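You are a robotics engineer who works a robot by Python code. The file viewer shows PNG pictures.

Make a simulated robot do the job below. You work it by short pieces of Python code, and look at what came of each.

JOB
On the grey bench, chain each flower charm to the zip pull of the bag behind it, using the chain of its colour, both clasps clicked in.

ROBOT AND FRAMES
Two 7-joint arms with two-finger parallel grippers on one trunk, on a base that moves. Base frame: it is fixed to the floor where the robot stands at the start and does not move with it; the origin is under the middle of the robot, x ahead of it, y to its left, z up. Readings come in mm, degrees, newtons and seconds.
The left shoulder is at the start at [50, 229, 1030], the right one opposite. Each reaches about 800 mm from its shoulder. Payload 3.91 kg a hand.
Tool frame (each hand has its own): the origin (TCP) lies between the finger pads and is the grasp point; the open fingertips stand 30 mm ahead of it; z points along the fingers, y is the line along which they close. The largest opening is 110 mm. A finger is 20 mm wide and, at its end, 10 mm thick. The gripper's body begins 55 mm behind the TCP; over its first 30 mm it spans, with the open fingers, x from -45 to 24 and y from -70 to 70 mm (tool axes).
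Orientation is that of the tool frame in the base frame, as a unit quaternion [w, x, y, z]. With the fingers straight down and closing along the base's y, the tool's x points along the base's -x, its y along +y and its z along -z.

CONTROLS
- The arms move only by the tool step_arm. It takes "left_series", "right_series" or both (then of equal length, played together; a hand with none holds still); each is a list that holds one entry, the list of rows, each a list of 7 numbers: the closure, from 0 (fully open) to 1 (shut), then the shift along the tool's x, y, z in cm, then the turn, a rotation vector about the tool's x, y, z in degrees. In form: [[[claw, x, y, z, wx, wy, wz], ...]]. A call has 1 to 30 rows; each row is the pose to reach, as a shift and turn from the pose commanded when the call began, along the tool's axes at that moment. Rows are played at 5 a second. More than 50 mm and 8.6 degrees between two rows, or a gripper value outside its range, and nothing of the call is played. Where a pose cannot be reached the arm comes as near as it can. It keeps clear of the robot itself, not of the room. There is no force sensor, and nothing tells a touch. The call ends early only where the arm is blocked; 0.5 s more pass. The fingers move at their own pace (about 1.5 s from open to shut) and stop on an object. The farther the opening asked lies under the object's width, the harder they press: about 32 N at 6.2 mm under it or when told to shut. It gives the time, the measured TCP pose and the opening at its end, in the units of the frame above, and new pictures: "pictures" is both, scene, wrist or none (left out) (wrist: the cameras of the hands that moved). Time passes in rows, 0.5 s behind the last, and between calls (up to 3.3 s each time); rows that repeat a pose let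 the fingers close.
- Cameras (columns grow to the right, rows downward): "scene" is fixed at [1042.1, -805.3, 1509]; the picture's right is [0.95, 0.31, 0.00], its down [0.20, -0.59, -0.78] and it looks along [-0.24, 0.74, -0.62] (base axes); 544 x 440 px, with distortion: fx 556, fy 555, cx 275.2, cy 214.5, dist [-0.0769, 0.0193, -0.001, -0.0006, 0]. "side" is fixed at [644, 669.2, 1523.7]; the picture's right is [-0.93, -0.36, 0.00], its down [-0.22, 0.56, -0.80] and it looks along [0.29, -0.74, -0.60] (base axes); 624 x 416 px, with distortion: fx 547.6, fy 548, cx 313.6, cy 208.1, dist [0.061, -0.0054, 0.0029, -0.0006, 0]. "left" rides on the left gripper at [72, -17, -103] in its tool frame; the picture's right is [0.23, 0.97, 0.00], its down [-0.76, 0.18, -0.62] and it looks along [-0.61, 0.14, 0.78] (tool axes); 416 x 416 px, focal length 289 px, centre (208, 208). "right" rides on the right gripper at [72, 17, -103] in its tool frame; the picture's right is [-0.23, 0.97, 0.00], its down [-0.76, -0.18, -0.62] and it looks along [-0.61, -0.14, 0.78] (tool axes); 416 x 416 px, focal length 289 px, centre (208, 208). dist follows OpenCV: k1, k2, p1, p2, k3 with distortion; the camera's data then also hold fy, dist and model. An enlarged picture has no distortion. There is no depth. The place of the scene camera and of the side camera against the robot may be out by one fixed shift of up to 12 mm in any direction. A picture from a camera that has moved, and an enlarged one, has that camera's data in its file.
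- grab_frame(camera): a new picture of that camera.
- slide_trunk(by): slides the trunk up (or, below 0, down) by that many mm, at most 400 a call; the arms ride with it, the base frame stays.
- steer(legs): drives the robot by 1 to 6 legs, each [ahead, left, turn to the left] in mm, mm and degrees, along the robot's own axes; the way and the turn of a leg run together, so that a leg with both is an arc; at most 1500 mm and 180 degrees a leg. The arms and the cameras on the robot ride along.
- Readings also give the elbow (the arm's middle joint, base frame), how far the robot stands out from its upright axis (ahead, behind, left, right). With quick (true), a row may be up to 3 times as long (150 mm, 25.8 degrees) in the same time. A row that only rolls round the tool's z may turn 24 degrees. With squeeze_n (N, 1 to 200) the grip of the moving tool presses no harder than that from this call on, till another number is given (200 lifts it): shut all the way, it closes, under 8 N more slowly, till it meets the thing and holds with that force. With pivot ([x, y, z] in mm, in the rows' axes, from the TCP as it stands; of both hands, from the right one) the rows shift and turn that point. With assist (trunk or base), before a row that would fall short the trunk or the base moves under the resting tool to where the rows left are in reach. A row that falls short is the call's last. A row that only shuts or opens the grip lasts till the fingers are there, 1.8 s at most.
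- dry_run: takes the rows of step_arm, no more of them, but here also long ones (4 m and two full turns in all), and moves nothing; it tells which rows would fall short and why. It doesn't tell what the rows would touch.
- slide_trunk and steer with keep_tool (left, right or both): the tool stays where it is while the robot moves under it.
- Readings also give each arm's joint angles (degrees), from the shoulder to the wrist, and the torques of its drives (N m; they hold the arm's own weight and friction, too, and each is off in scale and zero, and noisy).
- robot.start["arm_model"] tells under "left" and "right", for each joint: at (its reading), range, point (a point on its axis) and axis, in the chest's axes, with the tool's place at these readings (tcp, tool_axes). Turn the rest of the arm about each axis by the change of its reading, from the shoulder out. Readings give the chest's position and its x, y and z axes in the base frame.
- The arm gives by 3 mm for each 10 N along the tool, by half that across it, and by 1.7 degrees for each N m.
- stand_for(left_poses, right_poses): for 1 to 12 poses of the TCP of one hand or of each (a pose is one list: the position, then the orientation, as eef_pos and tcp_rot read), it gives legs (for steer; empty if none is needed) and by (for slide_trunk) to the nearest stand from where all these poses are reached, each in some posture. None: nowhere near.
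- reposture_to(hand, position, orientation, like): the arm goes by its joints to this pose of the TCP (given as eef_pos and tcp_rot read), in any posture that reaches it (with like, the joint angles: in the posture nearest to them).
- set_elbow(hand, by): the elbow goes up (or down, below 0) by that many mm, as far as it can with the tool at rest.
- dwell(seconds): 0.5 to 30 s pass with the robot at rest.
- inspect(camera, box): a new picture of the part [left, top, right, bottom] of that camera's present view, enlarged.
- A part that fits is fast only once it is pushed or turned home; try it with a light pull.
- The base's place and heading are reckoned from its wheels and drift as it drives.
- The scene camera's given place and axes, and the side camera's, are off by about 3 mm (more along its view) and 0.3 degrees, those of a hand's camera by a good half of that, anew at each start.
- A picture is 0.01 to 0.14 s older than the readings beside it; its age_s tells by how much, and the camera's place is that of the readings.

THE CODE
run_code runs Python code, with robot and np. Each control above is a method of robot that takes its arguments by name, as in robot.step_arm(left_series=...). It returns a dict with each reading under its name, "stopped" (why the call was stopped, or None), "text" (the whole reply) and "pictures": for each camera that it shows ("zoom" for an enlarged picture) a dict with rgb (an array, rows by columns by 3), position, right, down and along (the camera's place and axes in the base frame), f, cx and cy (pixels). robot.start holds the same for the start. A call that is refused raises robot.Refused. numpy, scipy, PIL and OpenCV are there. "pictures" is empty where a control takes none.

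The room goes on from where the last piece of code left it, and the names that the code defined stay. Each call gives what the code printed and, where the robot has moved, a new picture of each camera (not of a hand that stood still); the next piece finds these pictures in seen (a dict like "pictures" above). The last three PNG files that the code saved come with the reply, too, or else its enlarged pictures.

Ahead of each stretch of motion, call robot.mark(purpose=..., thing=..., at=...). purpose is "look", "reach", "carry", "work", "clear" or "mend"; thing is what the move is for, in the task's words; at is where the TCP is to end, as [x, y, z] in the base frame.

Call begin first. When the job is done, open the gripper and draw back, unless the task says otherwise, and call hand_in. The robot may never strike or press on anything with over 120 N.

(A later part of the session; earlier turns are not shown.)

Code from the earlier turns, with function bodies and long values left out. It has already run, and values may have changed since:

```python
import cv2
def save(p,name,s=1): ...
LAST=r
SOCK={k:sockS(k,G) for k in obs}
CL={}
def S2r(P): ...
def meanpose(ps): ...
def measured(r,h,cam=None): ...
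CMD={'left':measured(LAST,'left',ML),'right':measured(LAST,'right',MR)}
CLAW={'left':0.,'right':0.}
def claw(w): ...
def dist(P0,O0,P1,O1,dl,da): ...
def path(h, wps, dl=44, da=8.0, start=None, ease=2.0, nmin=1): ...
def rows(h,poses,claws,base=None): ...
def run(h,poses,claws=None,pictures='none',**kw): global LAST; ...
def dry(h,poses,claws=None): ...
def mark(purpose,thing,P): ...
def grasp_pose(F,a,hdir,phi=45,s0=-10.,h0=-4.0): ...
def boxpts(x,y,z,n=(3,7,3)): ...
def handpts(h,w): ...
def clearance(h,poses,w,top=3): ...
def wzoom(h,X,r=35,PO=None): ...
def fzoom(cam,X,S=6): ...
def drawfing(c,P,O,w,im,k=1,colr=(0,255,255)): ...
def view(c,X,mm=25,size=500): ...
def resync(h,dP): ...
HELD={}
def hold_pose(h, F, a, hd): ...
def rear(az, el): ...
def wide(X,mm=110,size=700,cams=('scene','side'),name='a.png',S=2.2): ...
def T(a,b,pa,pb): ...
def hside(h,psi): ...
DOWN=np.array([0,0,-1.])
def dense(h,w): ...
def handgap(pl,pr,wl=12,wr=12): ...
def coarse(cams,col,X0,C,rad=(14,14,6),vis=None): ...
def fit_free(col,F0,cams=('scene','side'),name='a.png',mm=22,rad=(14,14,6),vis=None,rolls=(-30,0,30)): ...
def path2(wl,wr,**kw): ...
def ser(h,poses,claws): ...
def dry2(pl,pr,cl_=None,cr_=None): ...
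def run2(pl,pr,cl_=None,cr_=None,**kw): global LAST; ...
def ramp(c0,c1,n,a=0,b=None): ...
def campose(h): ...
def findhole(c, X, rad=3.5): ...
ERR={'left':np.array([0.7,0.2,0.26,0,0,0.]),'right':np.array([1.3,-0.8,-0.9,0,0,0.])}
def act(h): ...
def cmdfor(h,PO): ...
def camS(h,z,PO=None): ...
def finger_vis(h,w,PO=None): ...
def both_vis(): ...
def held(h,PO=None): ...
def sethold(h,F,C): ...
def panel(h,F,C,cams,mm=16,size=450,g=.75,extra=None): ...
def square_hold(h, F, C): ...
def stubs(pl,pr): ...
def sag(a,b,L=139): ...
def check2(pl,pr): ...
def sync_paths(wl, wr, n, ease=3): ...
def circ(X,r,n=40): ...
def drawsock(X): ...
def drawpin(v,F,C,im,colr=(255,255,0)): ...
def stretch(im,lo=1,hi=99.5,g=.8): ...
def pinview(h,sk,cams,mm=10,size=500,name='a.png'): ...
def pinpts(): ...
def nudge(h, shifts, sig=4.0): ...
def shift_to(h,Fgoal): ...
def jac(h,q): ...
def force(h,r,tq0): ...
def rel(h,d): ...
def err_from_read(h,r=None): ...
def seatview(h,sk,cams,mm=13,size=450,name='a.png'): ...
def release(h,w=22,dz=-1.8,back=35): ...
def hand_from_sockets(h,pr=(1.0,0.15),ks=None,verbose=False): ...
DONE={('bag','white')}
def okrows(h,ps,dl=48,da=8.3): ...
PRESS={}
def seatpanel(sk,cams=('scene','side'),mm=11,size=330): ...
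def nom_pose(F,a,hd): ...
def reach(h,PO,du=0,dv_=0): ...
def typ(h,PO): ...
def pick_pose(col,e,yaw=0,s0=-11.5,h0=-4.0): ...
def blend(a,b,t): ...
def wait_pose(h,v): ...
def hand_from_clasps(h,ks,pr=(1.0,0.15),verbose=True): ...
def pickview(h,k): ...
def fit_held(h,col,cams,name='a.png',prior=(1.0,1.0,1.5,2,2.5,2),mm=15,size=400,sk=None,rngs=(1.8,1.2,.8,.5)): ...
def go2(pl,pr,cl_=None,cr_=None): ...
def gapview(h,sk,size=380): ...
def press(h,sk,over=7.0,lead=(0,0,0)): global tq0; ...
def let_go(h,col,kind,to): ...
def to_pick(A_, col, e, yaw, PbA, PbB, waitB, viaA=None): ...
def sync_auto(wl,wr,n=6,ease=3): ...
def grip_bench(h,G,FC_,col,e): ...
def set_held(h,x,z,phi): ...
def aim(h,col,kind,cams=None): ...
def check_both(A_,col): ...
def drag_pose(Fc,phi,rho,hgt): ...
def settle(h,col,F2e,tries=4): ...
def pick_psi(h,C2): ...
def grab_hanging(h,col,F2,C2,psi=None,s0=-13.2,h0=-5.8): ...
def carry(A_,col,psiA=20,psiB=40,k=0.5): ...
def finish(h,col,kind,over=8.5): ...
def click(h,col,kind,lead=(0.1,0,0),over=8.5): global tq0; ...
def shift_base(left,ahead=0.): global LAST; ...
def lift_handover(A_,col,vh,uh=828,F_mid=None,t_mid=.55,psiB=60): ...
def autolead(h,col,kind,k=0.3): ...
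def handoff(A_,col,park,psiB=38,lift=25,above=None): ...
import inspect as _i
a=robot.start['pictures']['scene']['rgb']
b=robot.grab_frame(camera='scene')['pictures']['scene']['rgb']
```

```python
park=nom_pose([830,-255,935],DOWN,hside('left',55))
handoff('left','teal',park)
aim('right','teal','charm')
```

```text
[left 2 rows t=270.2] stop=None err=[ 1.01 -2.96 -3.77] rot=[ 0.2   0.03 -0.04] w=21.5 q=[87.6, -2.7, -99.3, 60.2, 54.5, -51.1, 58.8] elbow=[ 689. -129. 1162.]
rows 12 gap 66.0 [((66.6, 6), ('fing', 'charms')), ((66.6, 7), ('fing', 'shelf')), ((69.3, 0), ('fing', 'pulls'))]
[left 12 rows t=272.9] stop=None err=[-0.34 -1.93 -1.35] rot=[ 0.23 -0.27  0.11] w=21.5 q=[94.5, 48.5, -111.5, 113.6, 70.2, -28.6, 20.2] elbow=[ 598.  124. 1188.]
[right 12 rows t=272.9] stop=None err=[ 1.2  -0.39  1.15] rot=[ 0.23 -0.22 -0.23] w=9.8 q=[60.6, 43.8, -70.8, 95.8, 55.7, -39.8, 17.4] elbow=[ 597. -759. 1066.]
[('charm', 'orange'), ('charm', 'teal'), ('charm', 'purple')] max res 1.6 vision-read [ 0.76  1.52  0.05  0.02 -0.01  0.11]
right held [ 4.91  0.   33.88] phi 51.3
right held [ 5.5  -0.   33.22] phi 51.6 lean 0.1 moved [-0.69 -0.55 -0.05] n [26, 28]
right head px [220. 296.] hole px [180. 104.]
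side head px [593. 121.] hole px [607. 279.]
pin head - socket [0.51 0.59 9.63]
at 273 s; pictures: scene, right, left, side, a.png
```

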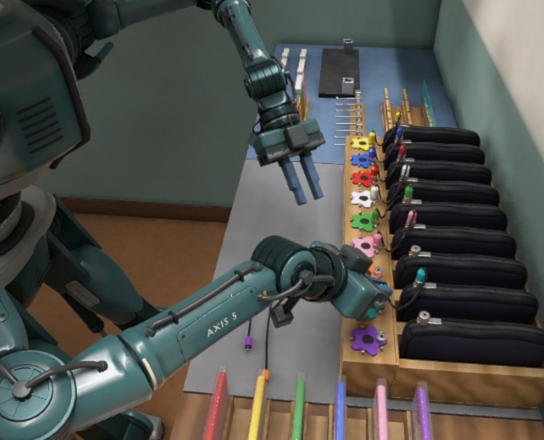

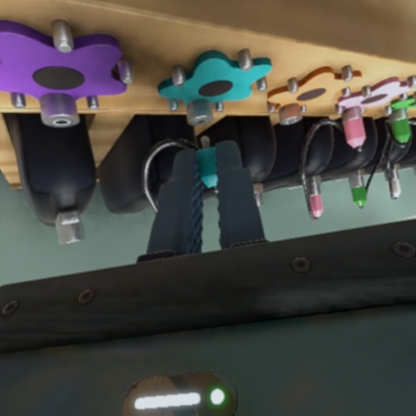

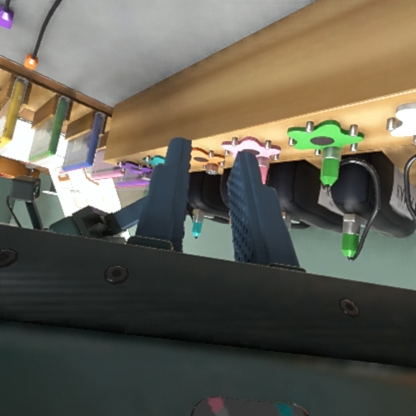

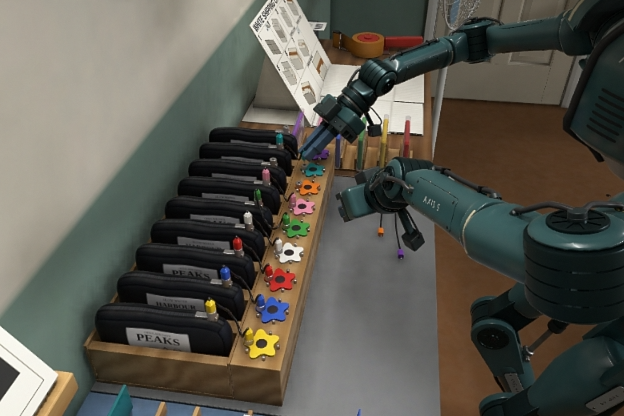

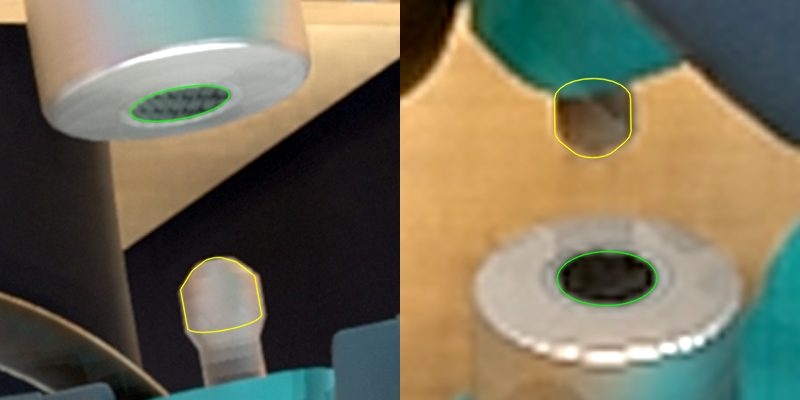

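```python
click('right','teal','charm',lead=autolead('right','teal','charm'))
```

```text
[right 5 rows t=274.2] stop=None err=[ 0.67 -1.06  4.07] rot=[ 0.6  -0.55 -0.  ] w=9.8 q=[59.3, 43.7, -70.9, 95.1, 54.9, -38.0, 17.0] elbow=[ 593. -758. 1060.]
entry: give [-0.26 -0.79  3.14] face [-0.01 -0.41  5.53]
[right 5 rows t=275.2] stop=None err=[ 1.57 -0.94 10.37] rot=[ 0.89 -1.23 -0.08] w=9.8 q=[58.3, 43.7, -70.8, 94.7, 54.0, -36.6, 17.0] elbow=[ 592. -755. 1056.]
pressed: give [-0.09  0.22  9.23] face [0.48 0.73 1.22] force [ 1.76  1.   15.46]
[right 4 rows t=276.4] stop=None err=[ 1.49 -1.2   1.39] rot=[ 0.19 -0.13 -0.29] w=9.9 q=[59.0, 43.5, -70.8, 95.0, 54.5, -38.6, 17.3] elbow=[ 594. -753. 1059.]
pulled: face [0.01 0.25 1.78]
at 276 s; pictures: scene, right, side, a.png
```

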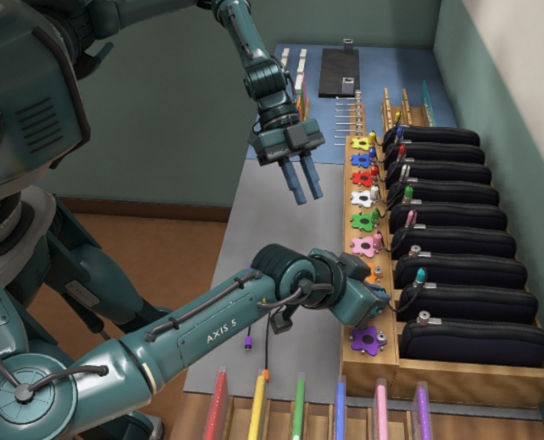

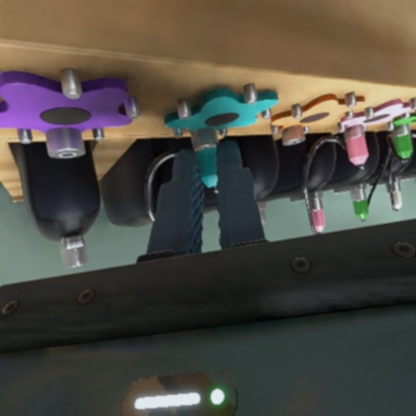

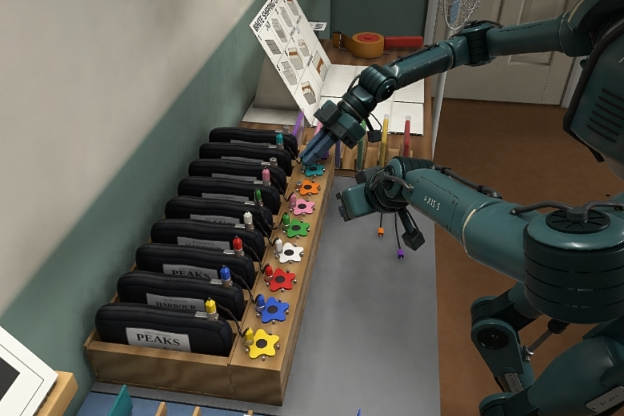

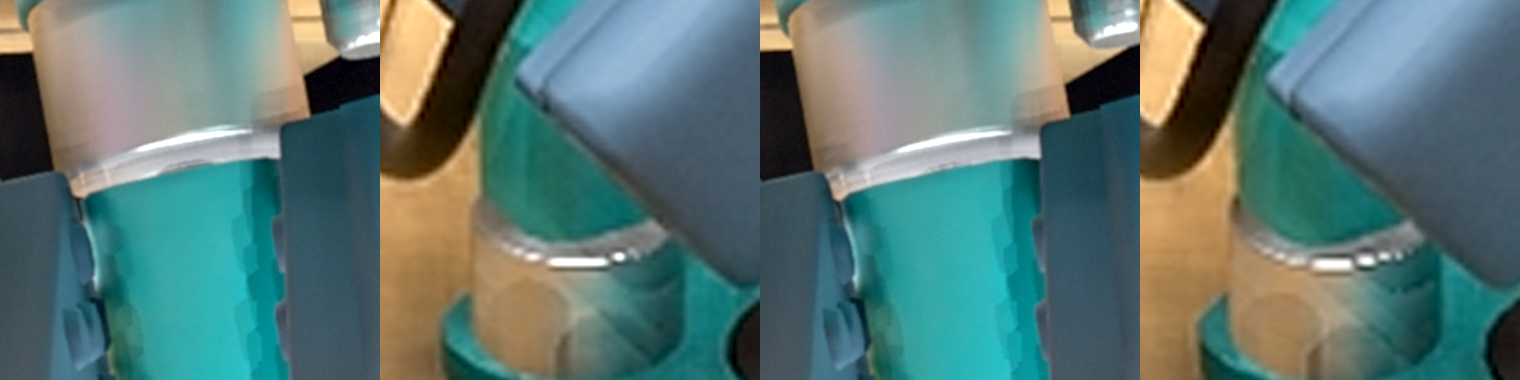

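```python
h='right'; sk=SOCK['charm','teal']; DONE.discard(('charm','teal'))
hand_from_sockets(h,verbose=True); F0,C0=held(h); print('face',F0-sk)
z=CMD[h][1][:,2].copy(); z[2]=0; z/=np.linalg.norm(z)
p0=rel(h,[0,0,-0.5]); p1=rel(h,-z*3.3+[0,0,0.9])
mark('mend','teal clasp in the teal charm',p1[0])
run(h,[p0,p0,p1,p1],[claw(17)]*4)
hand_from_sockets(h,verbose=True)
Fs=sk+[0,0,1.3]; Cs=C0.copy()
P,O=act(h); print('Fh',O.T@(Fs-P))
save(gapview(h,sk),'a.png')
```

```text
[('charm', 'purple')] max res 0.1 vision-read [-0.06  1.71  0.08  0.01  0.    0.01]
face [-0.8  0.4  1.8]
[right 4 rows t=277.6] stop=None err=[ 0.99 -1.28  2.56] rot=[ 0.21 -0.14 -0.14] w=16.5 q=[58.9, 44.1, -70.7, 95.8, 54.6, -38.7, 17.3] elbow=[ 593. -758. 1060.]
[('charm', 'purple')] max res 0.1 vision-read [-0.11  1.94 -0.04  0.01  0.    0.01]
Fh [ 5.04 -0.6  37.92]
at 278 s; pictures: scene, right, side, a.png
```

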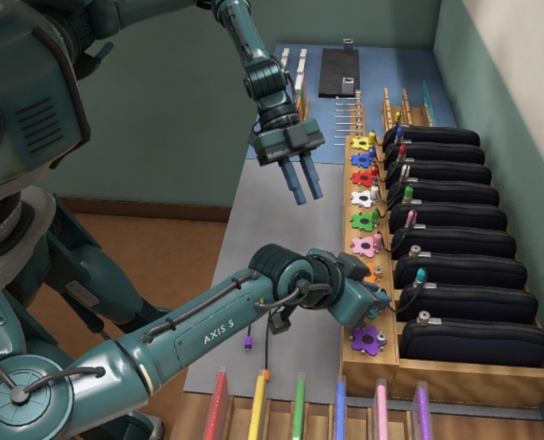

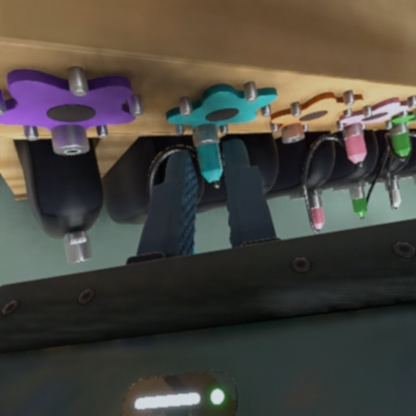

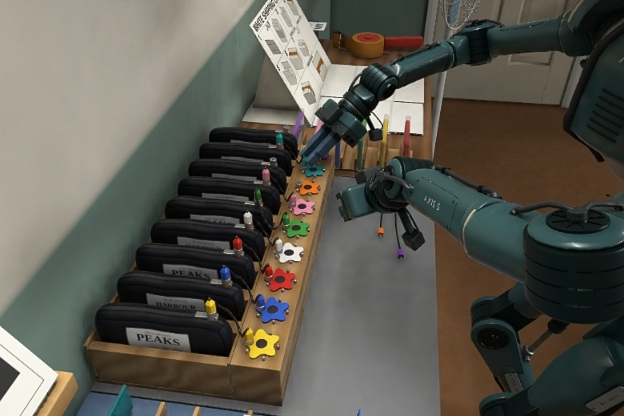

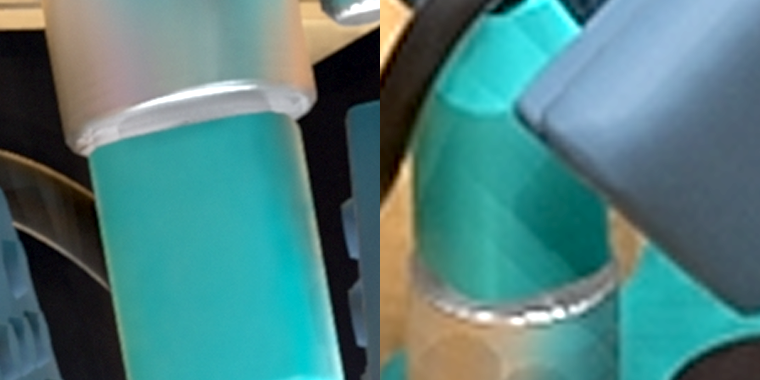

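```python
p2=rel(h,z*1.4+[0,0,-0.9])
run(h,[p2,p2,p2],[CLAW[h],CLAW[h],1.])
hand_from_sockets(h); sethold(h,Fs,Cs); print(HELD[h][0]); square_hold(h,*held(h))
tq0=np.array(LAST[h+'_joint torques']); e0=err_from_read(h); dv=ERR[h]-e0
base=rel(h,[0,0,-1.3]); PRESS[h]=(base,e0,dv)
mark('work','click the teal clasp into the teal charm',base[0])
finish(h,'teal','charm',over=8.0)
```

```text
[right 3 rows t=278.6] stop=None err=[ 0.63 -1.87  2.5 ] rot=[ 0.23 -0.12 -0.21] w=9.9 q=[58.9, 43.9, -70.7, 95.4, 54.7, -38.6, 17.1] elbow=[ 593. -758. 1060.]
[ 4.7  -0.09 36.66]
right held [ 4.7   0.   36.66] phi 51.6
[right 5 rows t=279.8] stop=None err=[ 0.96 -1.98 10.77] rot=[ 0.59 -0.98 -0.24] w=9.8 q=[58.1, 43.9, -70.5, 95.3, 53.6, -37.4, 17.3] elbow=[ 592. -756. 1059.]
pressed: give [ 0.16 -0.18  7.78] face [0.51 0.06 0.19] force [ 1.17 -2.12 13.05]
[right 4 rows t=281.0] stop=None err=[ 2.73 -1.06  1.64] rot=[ 0.26 -0.12 -0.17] w=9.8 q=[60.1, 44.0, -72.1, 95.2, 55.1, -38.0, 17.7] elbow=[ 592. -756. 1063.]
pulled: face [1.6  0.7  0.75]
at 281 s; pictures: scene, right, side, a.png
```

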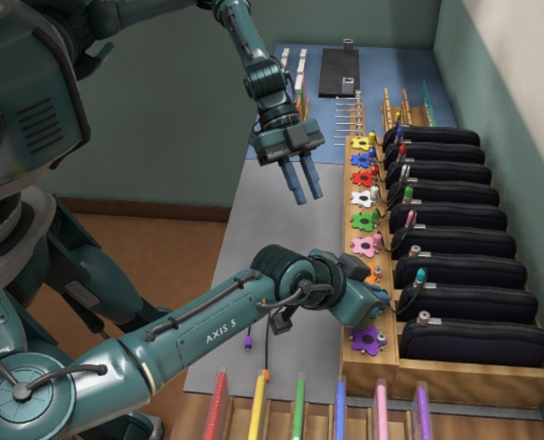

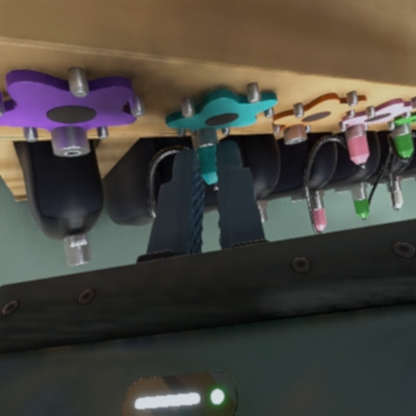

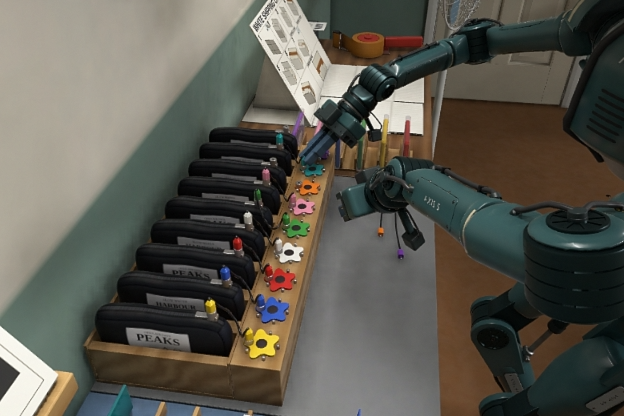

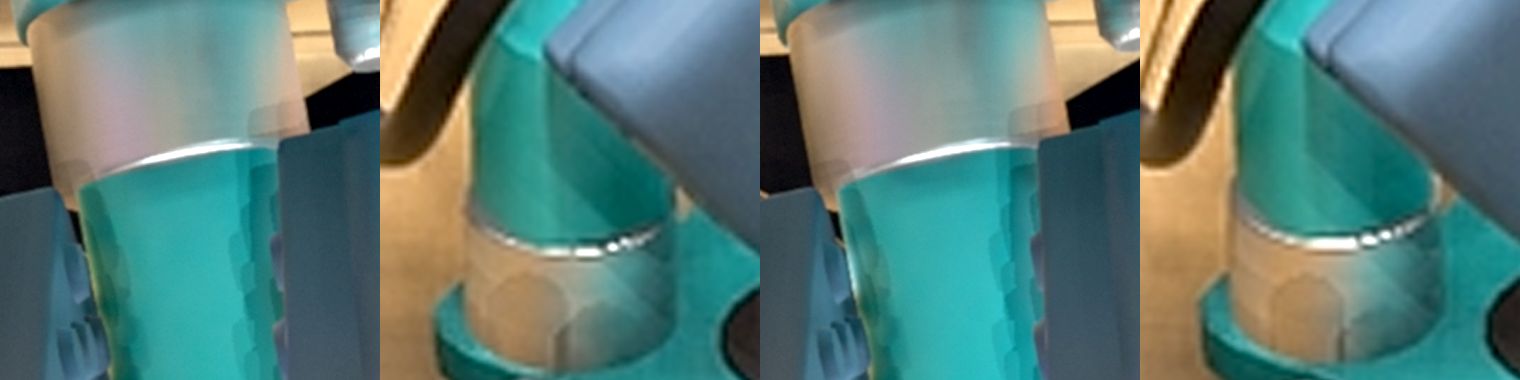

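```python
print(CL['orange','N'][0],CL['orange','N'][1][:,2],CL['purple','N'][0],CL['purple','N'][1][:,2])
G,FC_=pick_pose('orange','N',0,-12.3,-3.7); print(G[0],clearance('right',[G],22),handgap(CMD['left'],G,30,22),handgap(CMD['left'],(G[0]+[0,0,55],G[1]),30,22))
Pb=let_go('right','teal','charm',G[0])
G,FC_=to_pick('right','orange','N',0,Pb,None,CMD['left'],viaA=np.array([-10,0,25]))
```

```text
[ 770.56 -346.25  806.99] [-0.06  1.    0.  ] [ 728.28 -286.46  806.99] [-0.1   0.99  0.  ]
[ 772.09 -372.65  831.57] [((1.6, 0), ('fing', 'bench')), ((19.4, 0), ('wrist', 'holder')), ((36.9, 0), ('bulge', 'bench'))] 93.3 102.5
[right 2 rows t=281.7] stop=None err=[ 2.35 -2.    1.52] rot=[ 0.18 -0.13 -0.18] w=20.6 q=[60.0, 44.0, -72.2, 95.1, 54.9, -37.9, 17.7] elbow=[ 594. -757. 1062.]
rows 23 gap 101.1 [((20.6, 19), ('fing', 'bench')), ((24.5, 0), ('fing', 'charms')), ((30.9, 0), ('fing', 'shelf'))] [((1.6, 0), ('fing', 'bench')), ((19.4, 0), ('wrist', 'holder'))] [((64.4, 19), ('fing', 'shelf')), ((66.0, 19), ('fing', 'charms'))]
[left 23 rows t=286.7] stop=None err=[ 0.63 -2.27 -1.17] rot=[ 0.37 -0.16  0.08] w=29.9 q=[94.6, 48.4, -111.4, 113.6, 70.3, -28.9, 20.3] elbow=[ 598.  120. 1185.]
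[right 23 rows t=286.7] stop=None err=[ 1.02 -0.01 -1.43] rot=[ 0.18 -0.25 -0.27] w=21.9 q=[40.1, 34.5, -56.3, 94.8, 85.7, -62.5, 126.4] elbow=[ 564. -719.  982.]
[('orange', 'N'), ('purple', 'N')] vision-read [ 1.65  1.46  0.27  0.01 -0.04  0.1 ] ERR [ 2.12  1.93 -1.18  0.22 -0.3  -0.14]
at 287 s; pictures: scene, right, left, side, a.png
```

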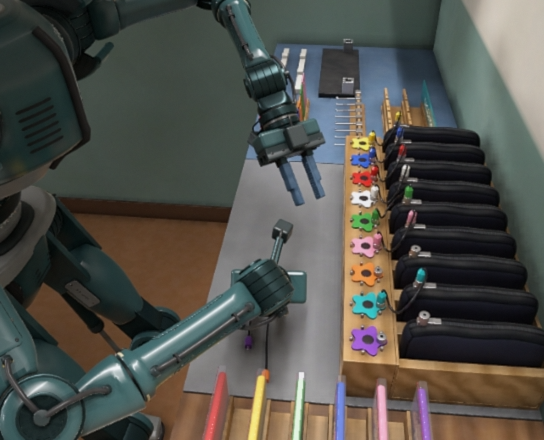

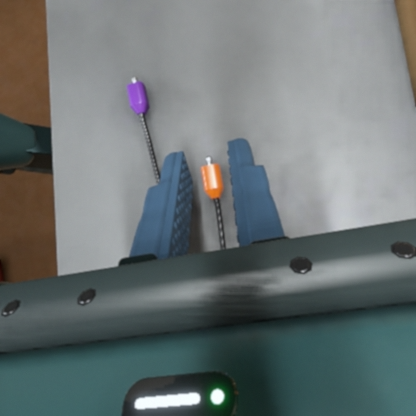

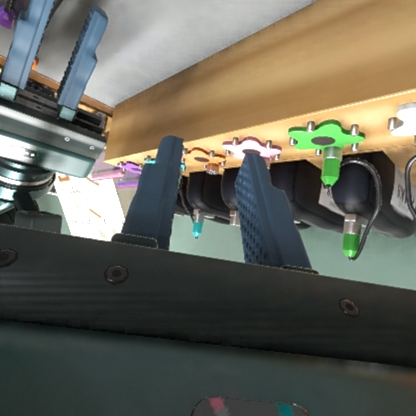

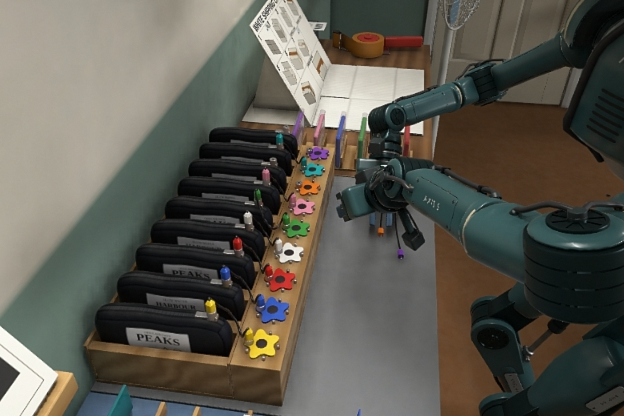

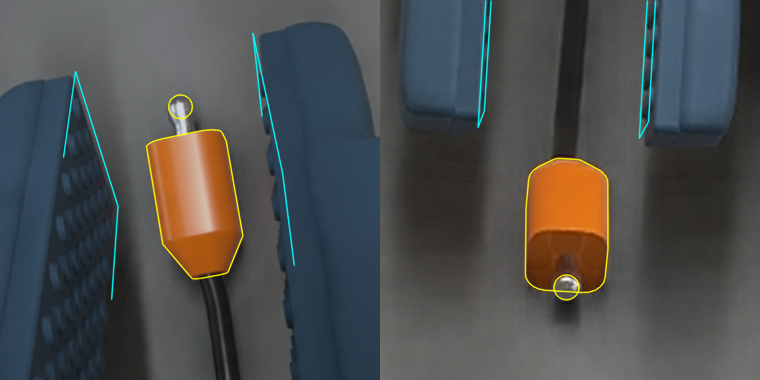

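```python
grip_bench('right',G,FC_,'orange','N')
```

```text
[right 5 rows t=287.8] stop=None err=[ 1.25 -0.82 -0.61] rot=[ 0.2  -0.35 -0.25] w=21.9 q=[38.5, 34.4, -56.5, 93.3, 85.5, -61.2, 124.0] elbow=[ 555. -718.  975.]
before closing [ 2.17  0.21 36.77] corner above bench 1.4
[right 1 rows t=288.6] stop=None err=[ 1.11 -0.32 -0.49] rot=[ 0.19 -0.32 -0.16] w=9.6 q=[38.5, 34.3, -56.5, 93.3, 85.5, -61.2, 124.0] elbow=[ 555. -718.  975.]
right held [ 2.23  0.   37.05] phi 44.8
right held [ 2.03 -0.17 36.97] phi 44.9 lean -0.1 moved [-0.16 -0.21 -0.09] n [23, 34]
at 289 s; pictures: scene, right, side, a.png
```

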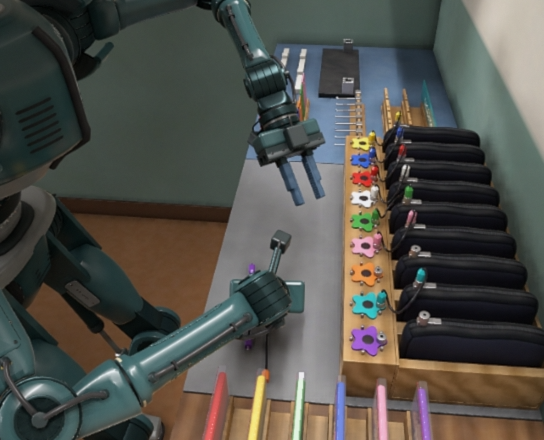

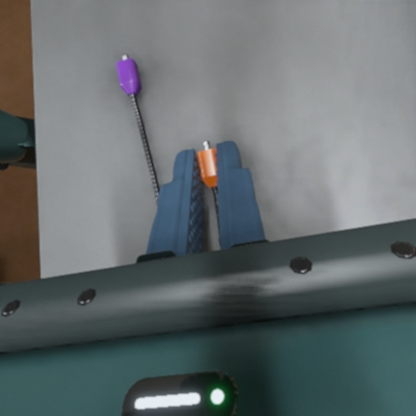

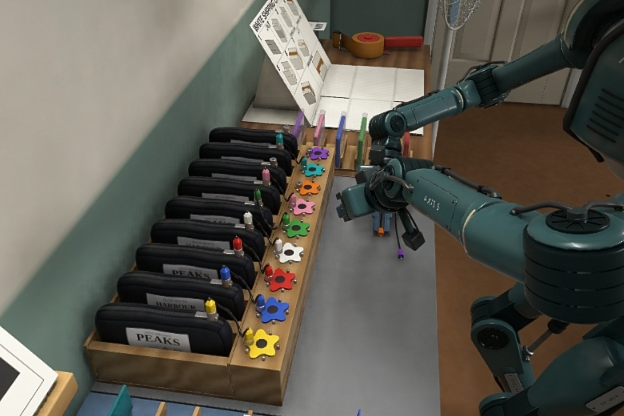

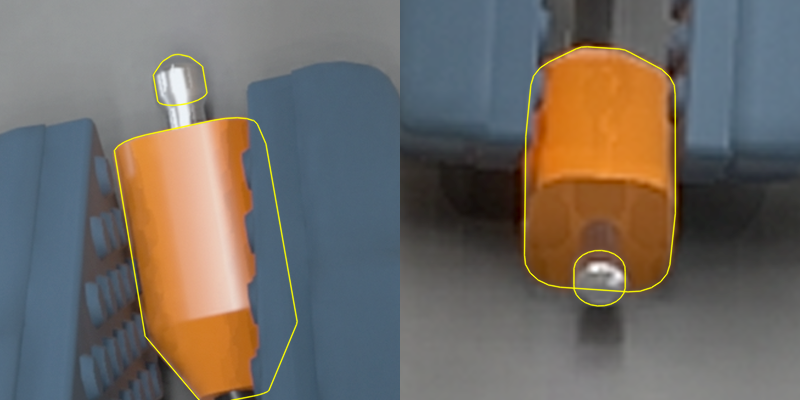

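```python
pl,pr,F2e,H,Gb=lift_handover('right','orange',-385,uh=824,F_mid=[806,-380,962],t_mid=.64)
print([np.round(held('right',p)[0]).astype(int).tolist() for p in pr]); print(F2e)
mark('carry','orange chain',H[0]); r=go2(pl,pr)
```

```text
right held [ 2.03  0.   36.97] phi 44.9
20 gap 64.0 [((42.0, 0), ('fing', 'bench')), ((58.2, 0), ('wrist', 'holder'))] [((44.3, 19), ('fing', 'bench')), ((46.0, 14), ('fing', 'shelf'))]
[[768, -348, 813], [767, -353, 829], [767, -356, 848], [768, -359, 868], [770, -362, 886], [774, -366, 902], [779, -368, 915], [784, -371, 926], [789, -374, 936], [794, -376, 945], [800, -378, 952], [804, -379, 959], [808, -381, 965], [811, -382, 971], [815, -383, 976], [818, -384, 980], [821, -384, 983], [822, -385, 984], [823, -385, 985], [824, -385, 985]]
[ 832.94 -380.18  845.4 ]
[left 20 rows t=293.0] stop=None err=[-0.36 -1.62 -2.09] rot=[0.42 0.08 0.17] w=29.9 q=[78.6, 31.2, -107.9, 102.8, 50.2, -28.1, 32.8] elbow=[ 650.   44. 1120.]
[right 20 rows t=293.0] stop=None err=[ 0.26 -0.64  0.87] rot=[ 0.15 -0.35 -0.38] w=9.5 q=[75.8, 32.1, -70.0, 109.3, 66.2, -88.6, 42.9] elbow=[ 652. -704. 1119.]
at 293 s; pictures: scene, right, left, side
```

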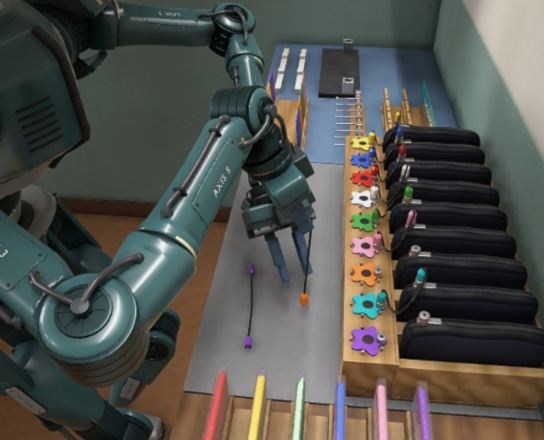

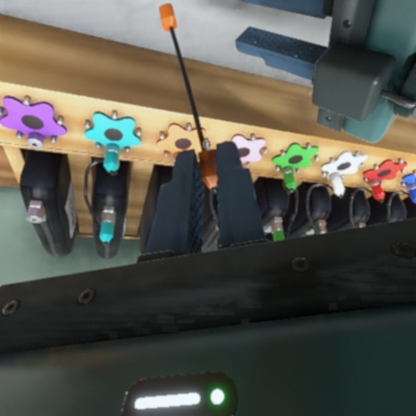

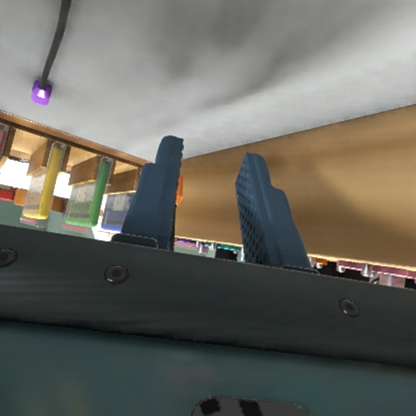

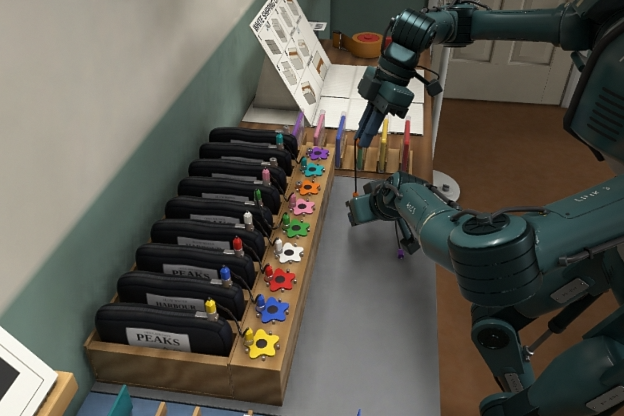

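```python
F2,C2=settle('left','orange',F2e); print(F2,C2,pick_psi('left',C2))
```

```text
free clasp [ 833.52 -380.87  846.32] axis [-0.05  0.04 -1.  ] face az -21.3 score 114
free clasp [ 833.38 -379.28  846.36] axis [-0.07  0.02 -1.  ] face az -1.2 score 146
free clasp [ 833.38 -379.29  846.39] axis [-0.07  0.02 -1.  ] face az -1.2 score 146
[ 833.38 -379.29  846.39] [[ 1.   -0.02 -0.07]
 [-0.02 -1.    0.02]
 [-0.07 -0.02 -1.  ]] 86.0
at 300 s; pictures: scene, side, a.png
```

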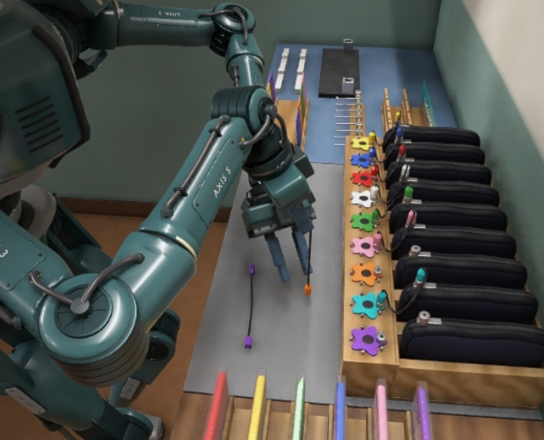

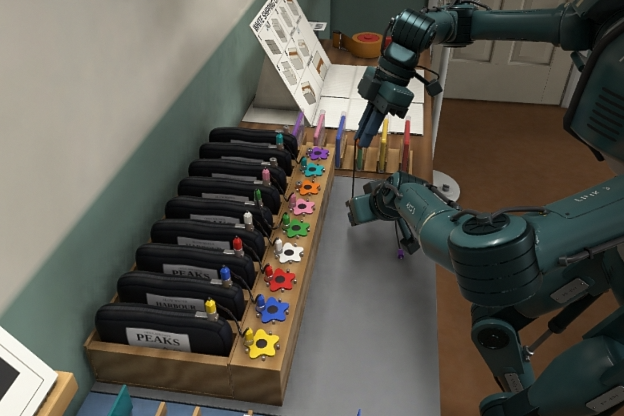

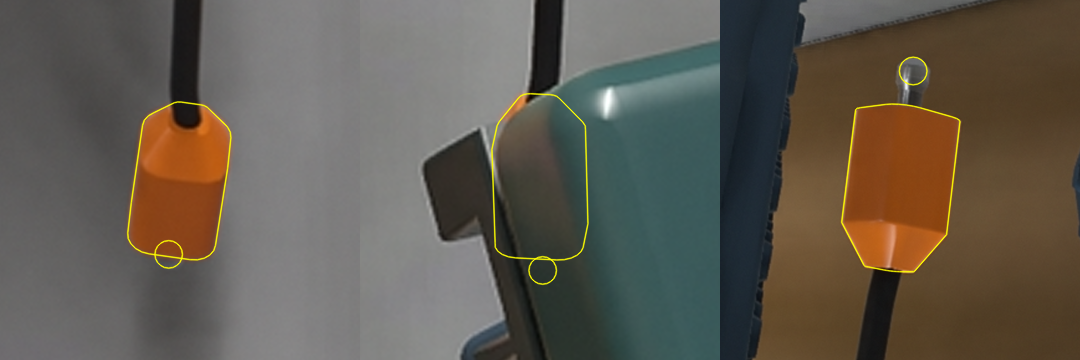

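```python
hand_from_sockets('right')
if grab_hanging('left','orange',F2,C2,s0=-13.8,h0=-5.7): check_both('right','orange')
```

```text
psi 86.0 gap 36.2 [((15.8, 5), ('body', 'charms'))]
[left 7 rows t=301.6] stop=None err=[ 1.21 -2.15 -2.77] rot=[0.13 0.09 0.1 ] w=26.1 q=[78.4, 23.0, -102.8, 81.2, 112.8, -35.1, -45.5] elbow=[ 665.    8. 1110.]
free clasp [ 833.46 -378.74  846.14] axis [-0.06  0.02 -1.  ] face az 1.7 score 134
before closing [ 4.38 -1.4  34.9 ] moved [ 0.07  0.55 -0.24]
[left 1 rows t=302.3] stop=None err=[ 0.89 -2.28 -2.76] rot=[0.14 0.09 0.07] w=9.7 q=[78.4, 23.0, -102.8, 81.3, 112.7, -35.1, -45.4] elbow=[ 665.    8. 1110.]
left held [ 4.38  0.   34.9 ] phi 44.8
left held [ 3.77 -0.06 35.21] phi 45.7 lean 0.0 moved [-0.02 -0.66  0.2 ] n [25, 48, 35]
at 302 s; pictures: scene, left, side, a.png
```

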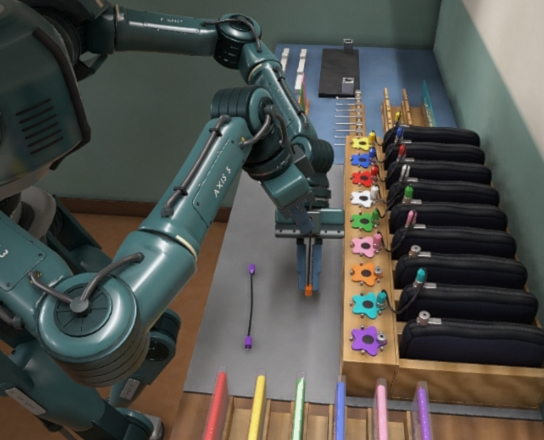

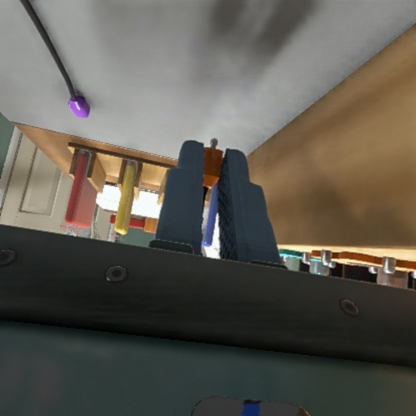

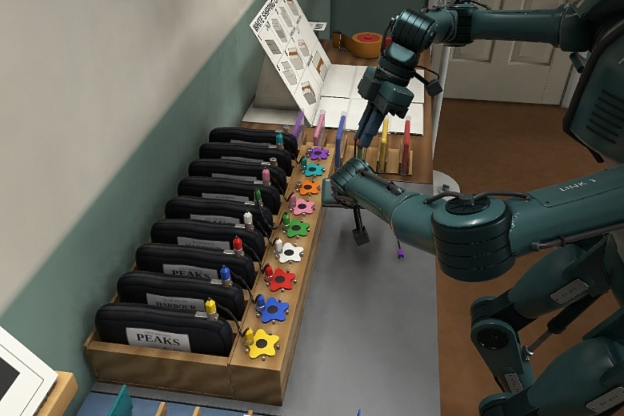

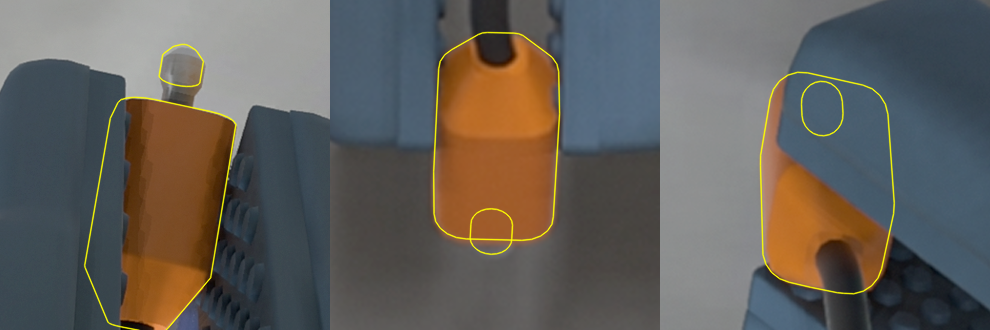

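```python
src=_i.getsource(carry).replace("assert max(sp)<139.5 and g>18","assert max(sp)<139.5 and g>18 and clearance('left',pl,10,1)[0][0][0]>6 and clearance('right',pr,10,1)[0][0][0]>6")
exec(src); CARRY_SRC=src
carry('right','orange',psiA=20,psiB=40)
```

```text
right held [ 2.03  0.   36.97] phi 44.9
left held [ 3.77  0.   35.21] phi 45.7
rows 14 gap 42.3 span [132 127 119 109 102  99  99 102 106 110 114 115 113 113] [((17.4, 0), ('body', 'charms'))] [((13.1, 13), ('fing', 'pulls'))]
[left 14 rows t=305.4] stop=None err=[-1.09 -2.51 -1.94] rot=[ 0.28 -0.05 -0.05] w=9.6 q=[96.8, 32.9, -112.9, 94.8, 65.5, -29.8, 39.3] elbow=[ 649.   56. 1200.]
[right 14 rows t=305.4] stop=None err=[ 1.07 -1.3   0.49] rot=[-0.15 -0.47 -0.28] w=9.5 q=[71.0, 23.8, -71.2, 84.2, 42.6, -62.9, 41.7] elbow=[ 666. -663. 1088.]
[('bag', 'orange')] max res 0.1 vision-read [-0.09  2.45  0.3   0.02 -0.    0.01]
right held [ 2.03  0.   36.97] phi 44.9
right held [ 2.49  0.1  35.99] phi 45.0 lean 0.0 moved [-1.   -0.25  0.36] n [27, 26]
right head px [224. 284.] hole px [176. 116.]
side head px [598. 128.] hole px [602. 272.]
left head px [988. 289.] hole px [1012.  112.]
pin head - socket [-0.39  0.93  9.09]
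at 306 s; pictures: scene, right, left, side, a.png
```

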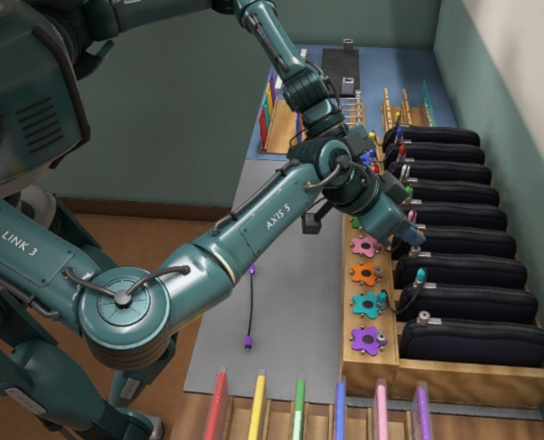

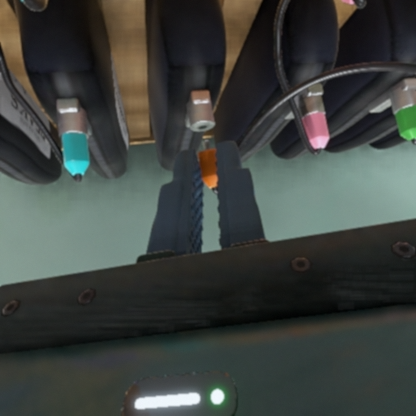

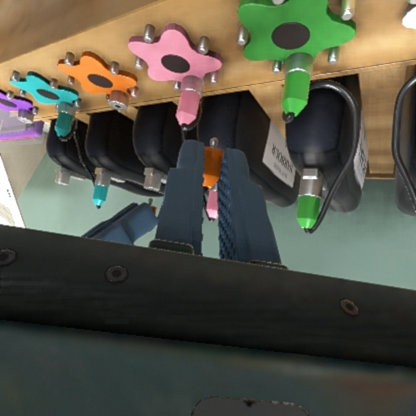

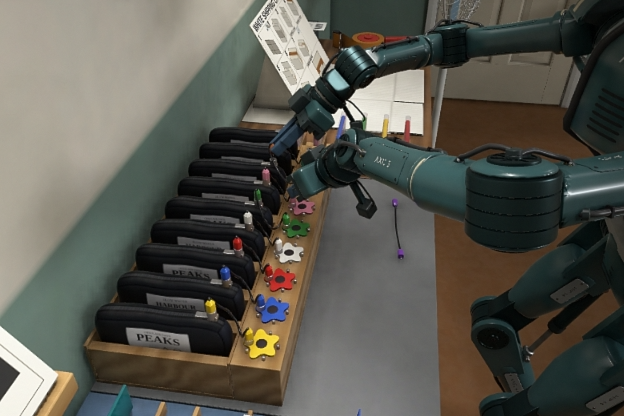

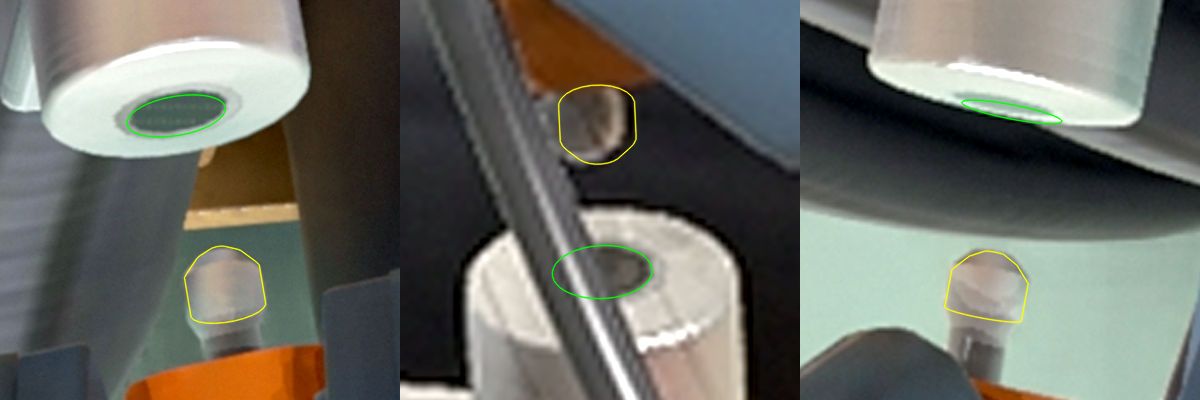

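```python
nudge('right',{'right':(0,2),'side':(-10,0),'left':(3,2)})
click('right','orange','bag',lead=autolead('right','orange','bag'))
```

```text
nudge [ 0.39  0.01 -0.  ] [-1.09  0.79  2.24 -0.46  2.51 -0.43]
[right 5 rows t=307.4] stop=None err=[ 1.08 -2.46  4.2 ] rot=[ 0.04 -0.74 -0.23] w=9.5 q=[70.6, 24.2, -72.5, 84.0, 42.1, -61.2, 42.5] elbow=[ 661. -665. 1085.]
entry: give [ 0.11 -0.56  3.58] face [ 0.2  -0.15  5.9 ]
[right 5 rows t=308.5] stop=None err=[ 1.47 -1.48  8.84] rot=[ 0.09 -0.87 -0.21] w=9.5 q=[69.9, 23.9, -72.6, 83.5, 41.4, -60.5, 42.6] elbow=[ 661. -664. 1084.]
pressed: give [0.19 0.07 8.03] face [ 0.35  0.5  -0.28] force [-5.13 -4.19 12.85]
[right 4 rows t=309.5] stop=None err=[ 2.1  -1.28  1.8 ] rot=[-0.12 -0.17 -0.36] w=9.5 q=[70.5, 23.8, -72.3, 83.4, 42.4, -61.5, 42.1] elbow=[ 662. -664. 1082.]
pulled: face [0.9  0.42 2.96]
at 309 s; pictures: scene, right, side, a.png
```

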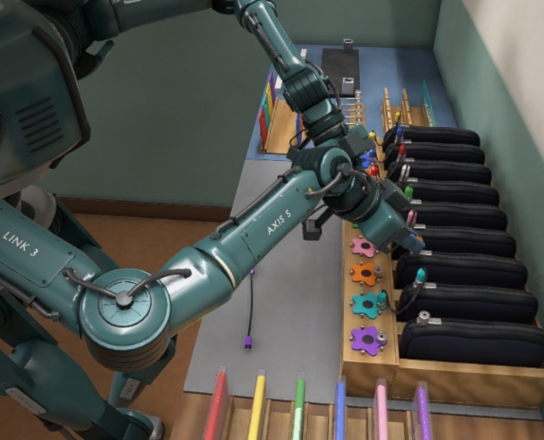

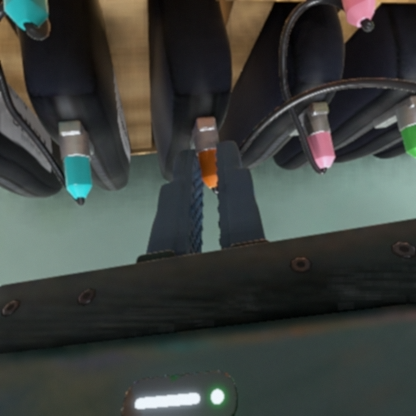

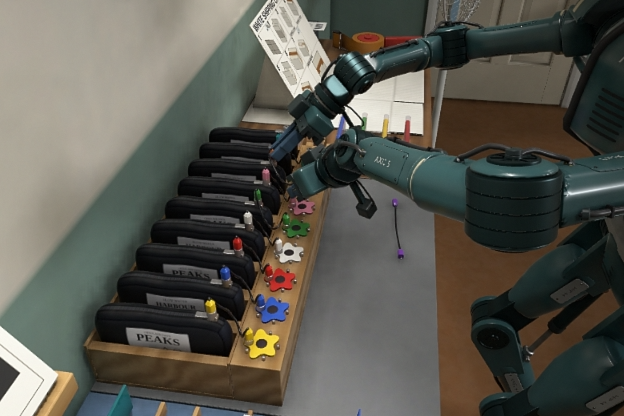

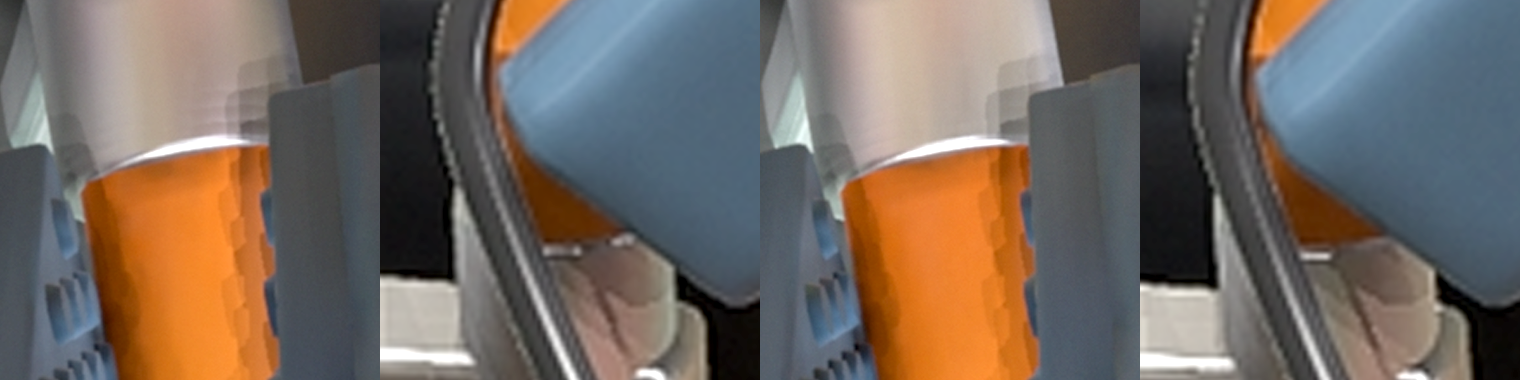

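```python
G,FC_=pick_pose('purple','N',0,-12.3,-3.7); pre=typ('right',(G[0]+[0,0,19],G[1]))
A_,B_,col='right','left','orange'; sg=-1; ch=SOCK['charm',col]
dz=-(held(A_)[0][2]-SOCK['bag',col][2])+0.5
ps,cw,Pb=release(A_,w=22,dz=float(np.clip(dz,-2.5,0)))
hv=typ(B_,hold_pose(B_,ch+[0,0,14.5],DOWN,hside(B_,38))); up=(hv[0]+[0,-2*sg,15],hv[1])
mid=(Pb[0]+[-70,-40,10],blend(Pb,pre,.15)[1]); w3=(pre[0]+[10,-40,45],blend(mid,pre,.92)[1])
wa=[Pb,mid,w3,pre]; wb=[rel(B_,[0,-1,0]),rel(B_,[1,-8,0]),up,hv]
pl,pr=sync_auto(wb,wa,12)
print(len(pl),[int(handgap(a,b,12,22)) for a,b in zip(pl,pr)]); print(clearance(A_,pr[3:],22,4),clearance(B_,pl,10,2),clearance(A_,[G],22,3))
print([np.round(p[0]).astype(int).tolist() for p in pr])
r=robot.dry_run(left_series=ser('left',pl,None)[0],right_series=ser('right',pr,None)[0]); print(r['text'][:600])
```

```text
21 [62, 61, 70, 86, 96, 96, 92, 87, 83, 77, 70, 63, 57, 50, 44, 38, 34, 33, 30, 20, 17]
[((20.6, 17), ('fing', 'bench')), ((55.9, 17), ('bulge', 'bench')), ((69.2, 0), ('fing', 'bags')), ((70.1, 0), ('fing', 'pulls'))] [((16.6, 18), ('fing', 'bags')), ((18.9, 20), ('fing', 'charms'))] [((1.6, 0), ('fing', 'bench')), ((36.9, 0), ('bulge', 'bench')), ((51.8, 0), ('body', 'bench'))]
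[[965, -380, 985], [950, -386, 1000], [920, -402, 1008], [896, -419, 1011], [876, -427, 1012], [859, -427, 1011], [845, -426, 1009], [832, -423, 1005], [821, -421, 1000], [810, -417, 994], [801, -413, 987], [792, -408, 979], [784, -402, 969], [776, -395, 959], [768, -387, 946], [759, -378, 932], [751, -367, 916], [741, -353, 896], [735, -332, 871], [732, -317, 856], [731, -313, 851]]
every row is in reach
at 309 s; pictures: scene, side
```

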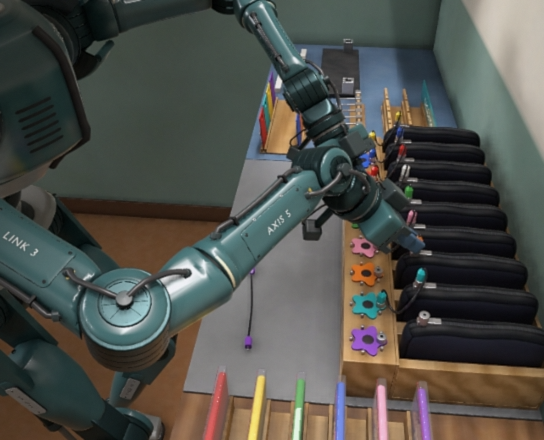

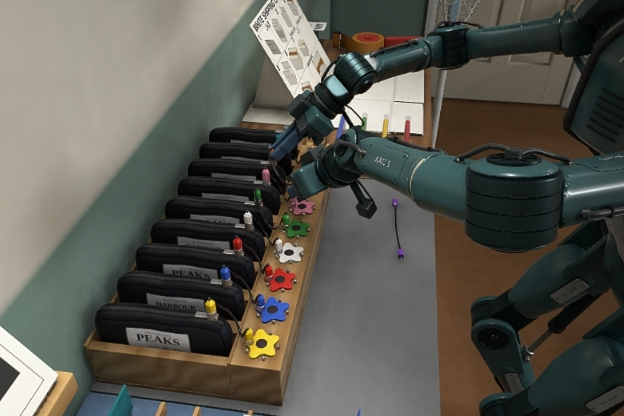

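```python
stage=(pre[0]+[0,-62,48],pre[1])
mid=(Pb[0]+[-70,-40,10],blend(Pb,pre,.15)[1]); w3=(stage[0]+[25,-22,35],blend(mid,stage,.85)[1])
wa=[Pb,mid,w3,stage]
pl,pr=sync_auto(wb,wa,12)
g=[int(handgap(a,b,12,22)) for a,b in zip(pl,pr)]; ca=clearance(A_,pr[3:],22,4); print(len(pl),g,ca)
assert min(g)>30 and ca[0][0][0]>15
mark('clear','orange chain',stage[0]); run(A_,ps[:2],cw[:2])
pl,pr=sync_auto(wb,wa,12)
mark('carry','orange chain to the orange charm',hv[0]-[0,0,14]); go2(pl,pr)
aim('left','orange','charm')
```

```text
20 [62, 61, 71, 88, 96, 95, 90, 84, 79, 72, 64, 58, 52, 48, 46, 45, 45, 45, 44, 45] [((68.6, 16), ('fing', 'bench')), ((70.8, 0), ('fing', 'bags')), ((72.1, 0), ('fing', 'pulls')), ((75.1, 16), ('wrist', 'holder'))]
[right 2 rows t=310.1] stop=None err=[ 3.13 -0.45  1.98] rot=[-0.04 -0.19 -0.28] w=21.5 q=[70.3, 23.6, -72.3, 83.0, 42.3, -61.1, 41.9] elbow=[ 661. -661. 1082.]
[left 20 rows t=314.4] stop=None err=[-0.8  -2.37 -2.67] rot=[ 0.34  0.1  -0.11] w=9.6 q=[91.0, 16.8, -110.3, 83.8, 56.6, -33.9, 51.8] elbow=[ 681.  -22. 1175.]
[right 20 rows t=314.4] stop=None err=[ 2.3  -0.4   2.17] rot=[ 0.03 -0.27 -0.16] w=21.5 q=[36.5, 36.7, -48.4, 107.9, 83.2, -70.8, 133.7] elbow=[ 553. -729.  975.]
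[('charm', 'orange'), ('charm', 'purple')] max res 0.2 vision-read [ 0.55  0.59  0.11 -0.07 -0.01  0.05]
left held [ 3.77  0.   35.21] phi 45.7
left held [ 3.79  0.03 35.25] phi 45.4 lean -0.0 moved [ 0.03  0.01 -0.04] n [25, 36]
left head px [200. 264.] hole px [200. 136.]
scene head px [605. 141.] hole px [595. 259.]
pin head - socket [-0.26  1.33  6.9 ]
at 314 s; pictures: scene, right, left, side, a.png
```

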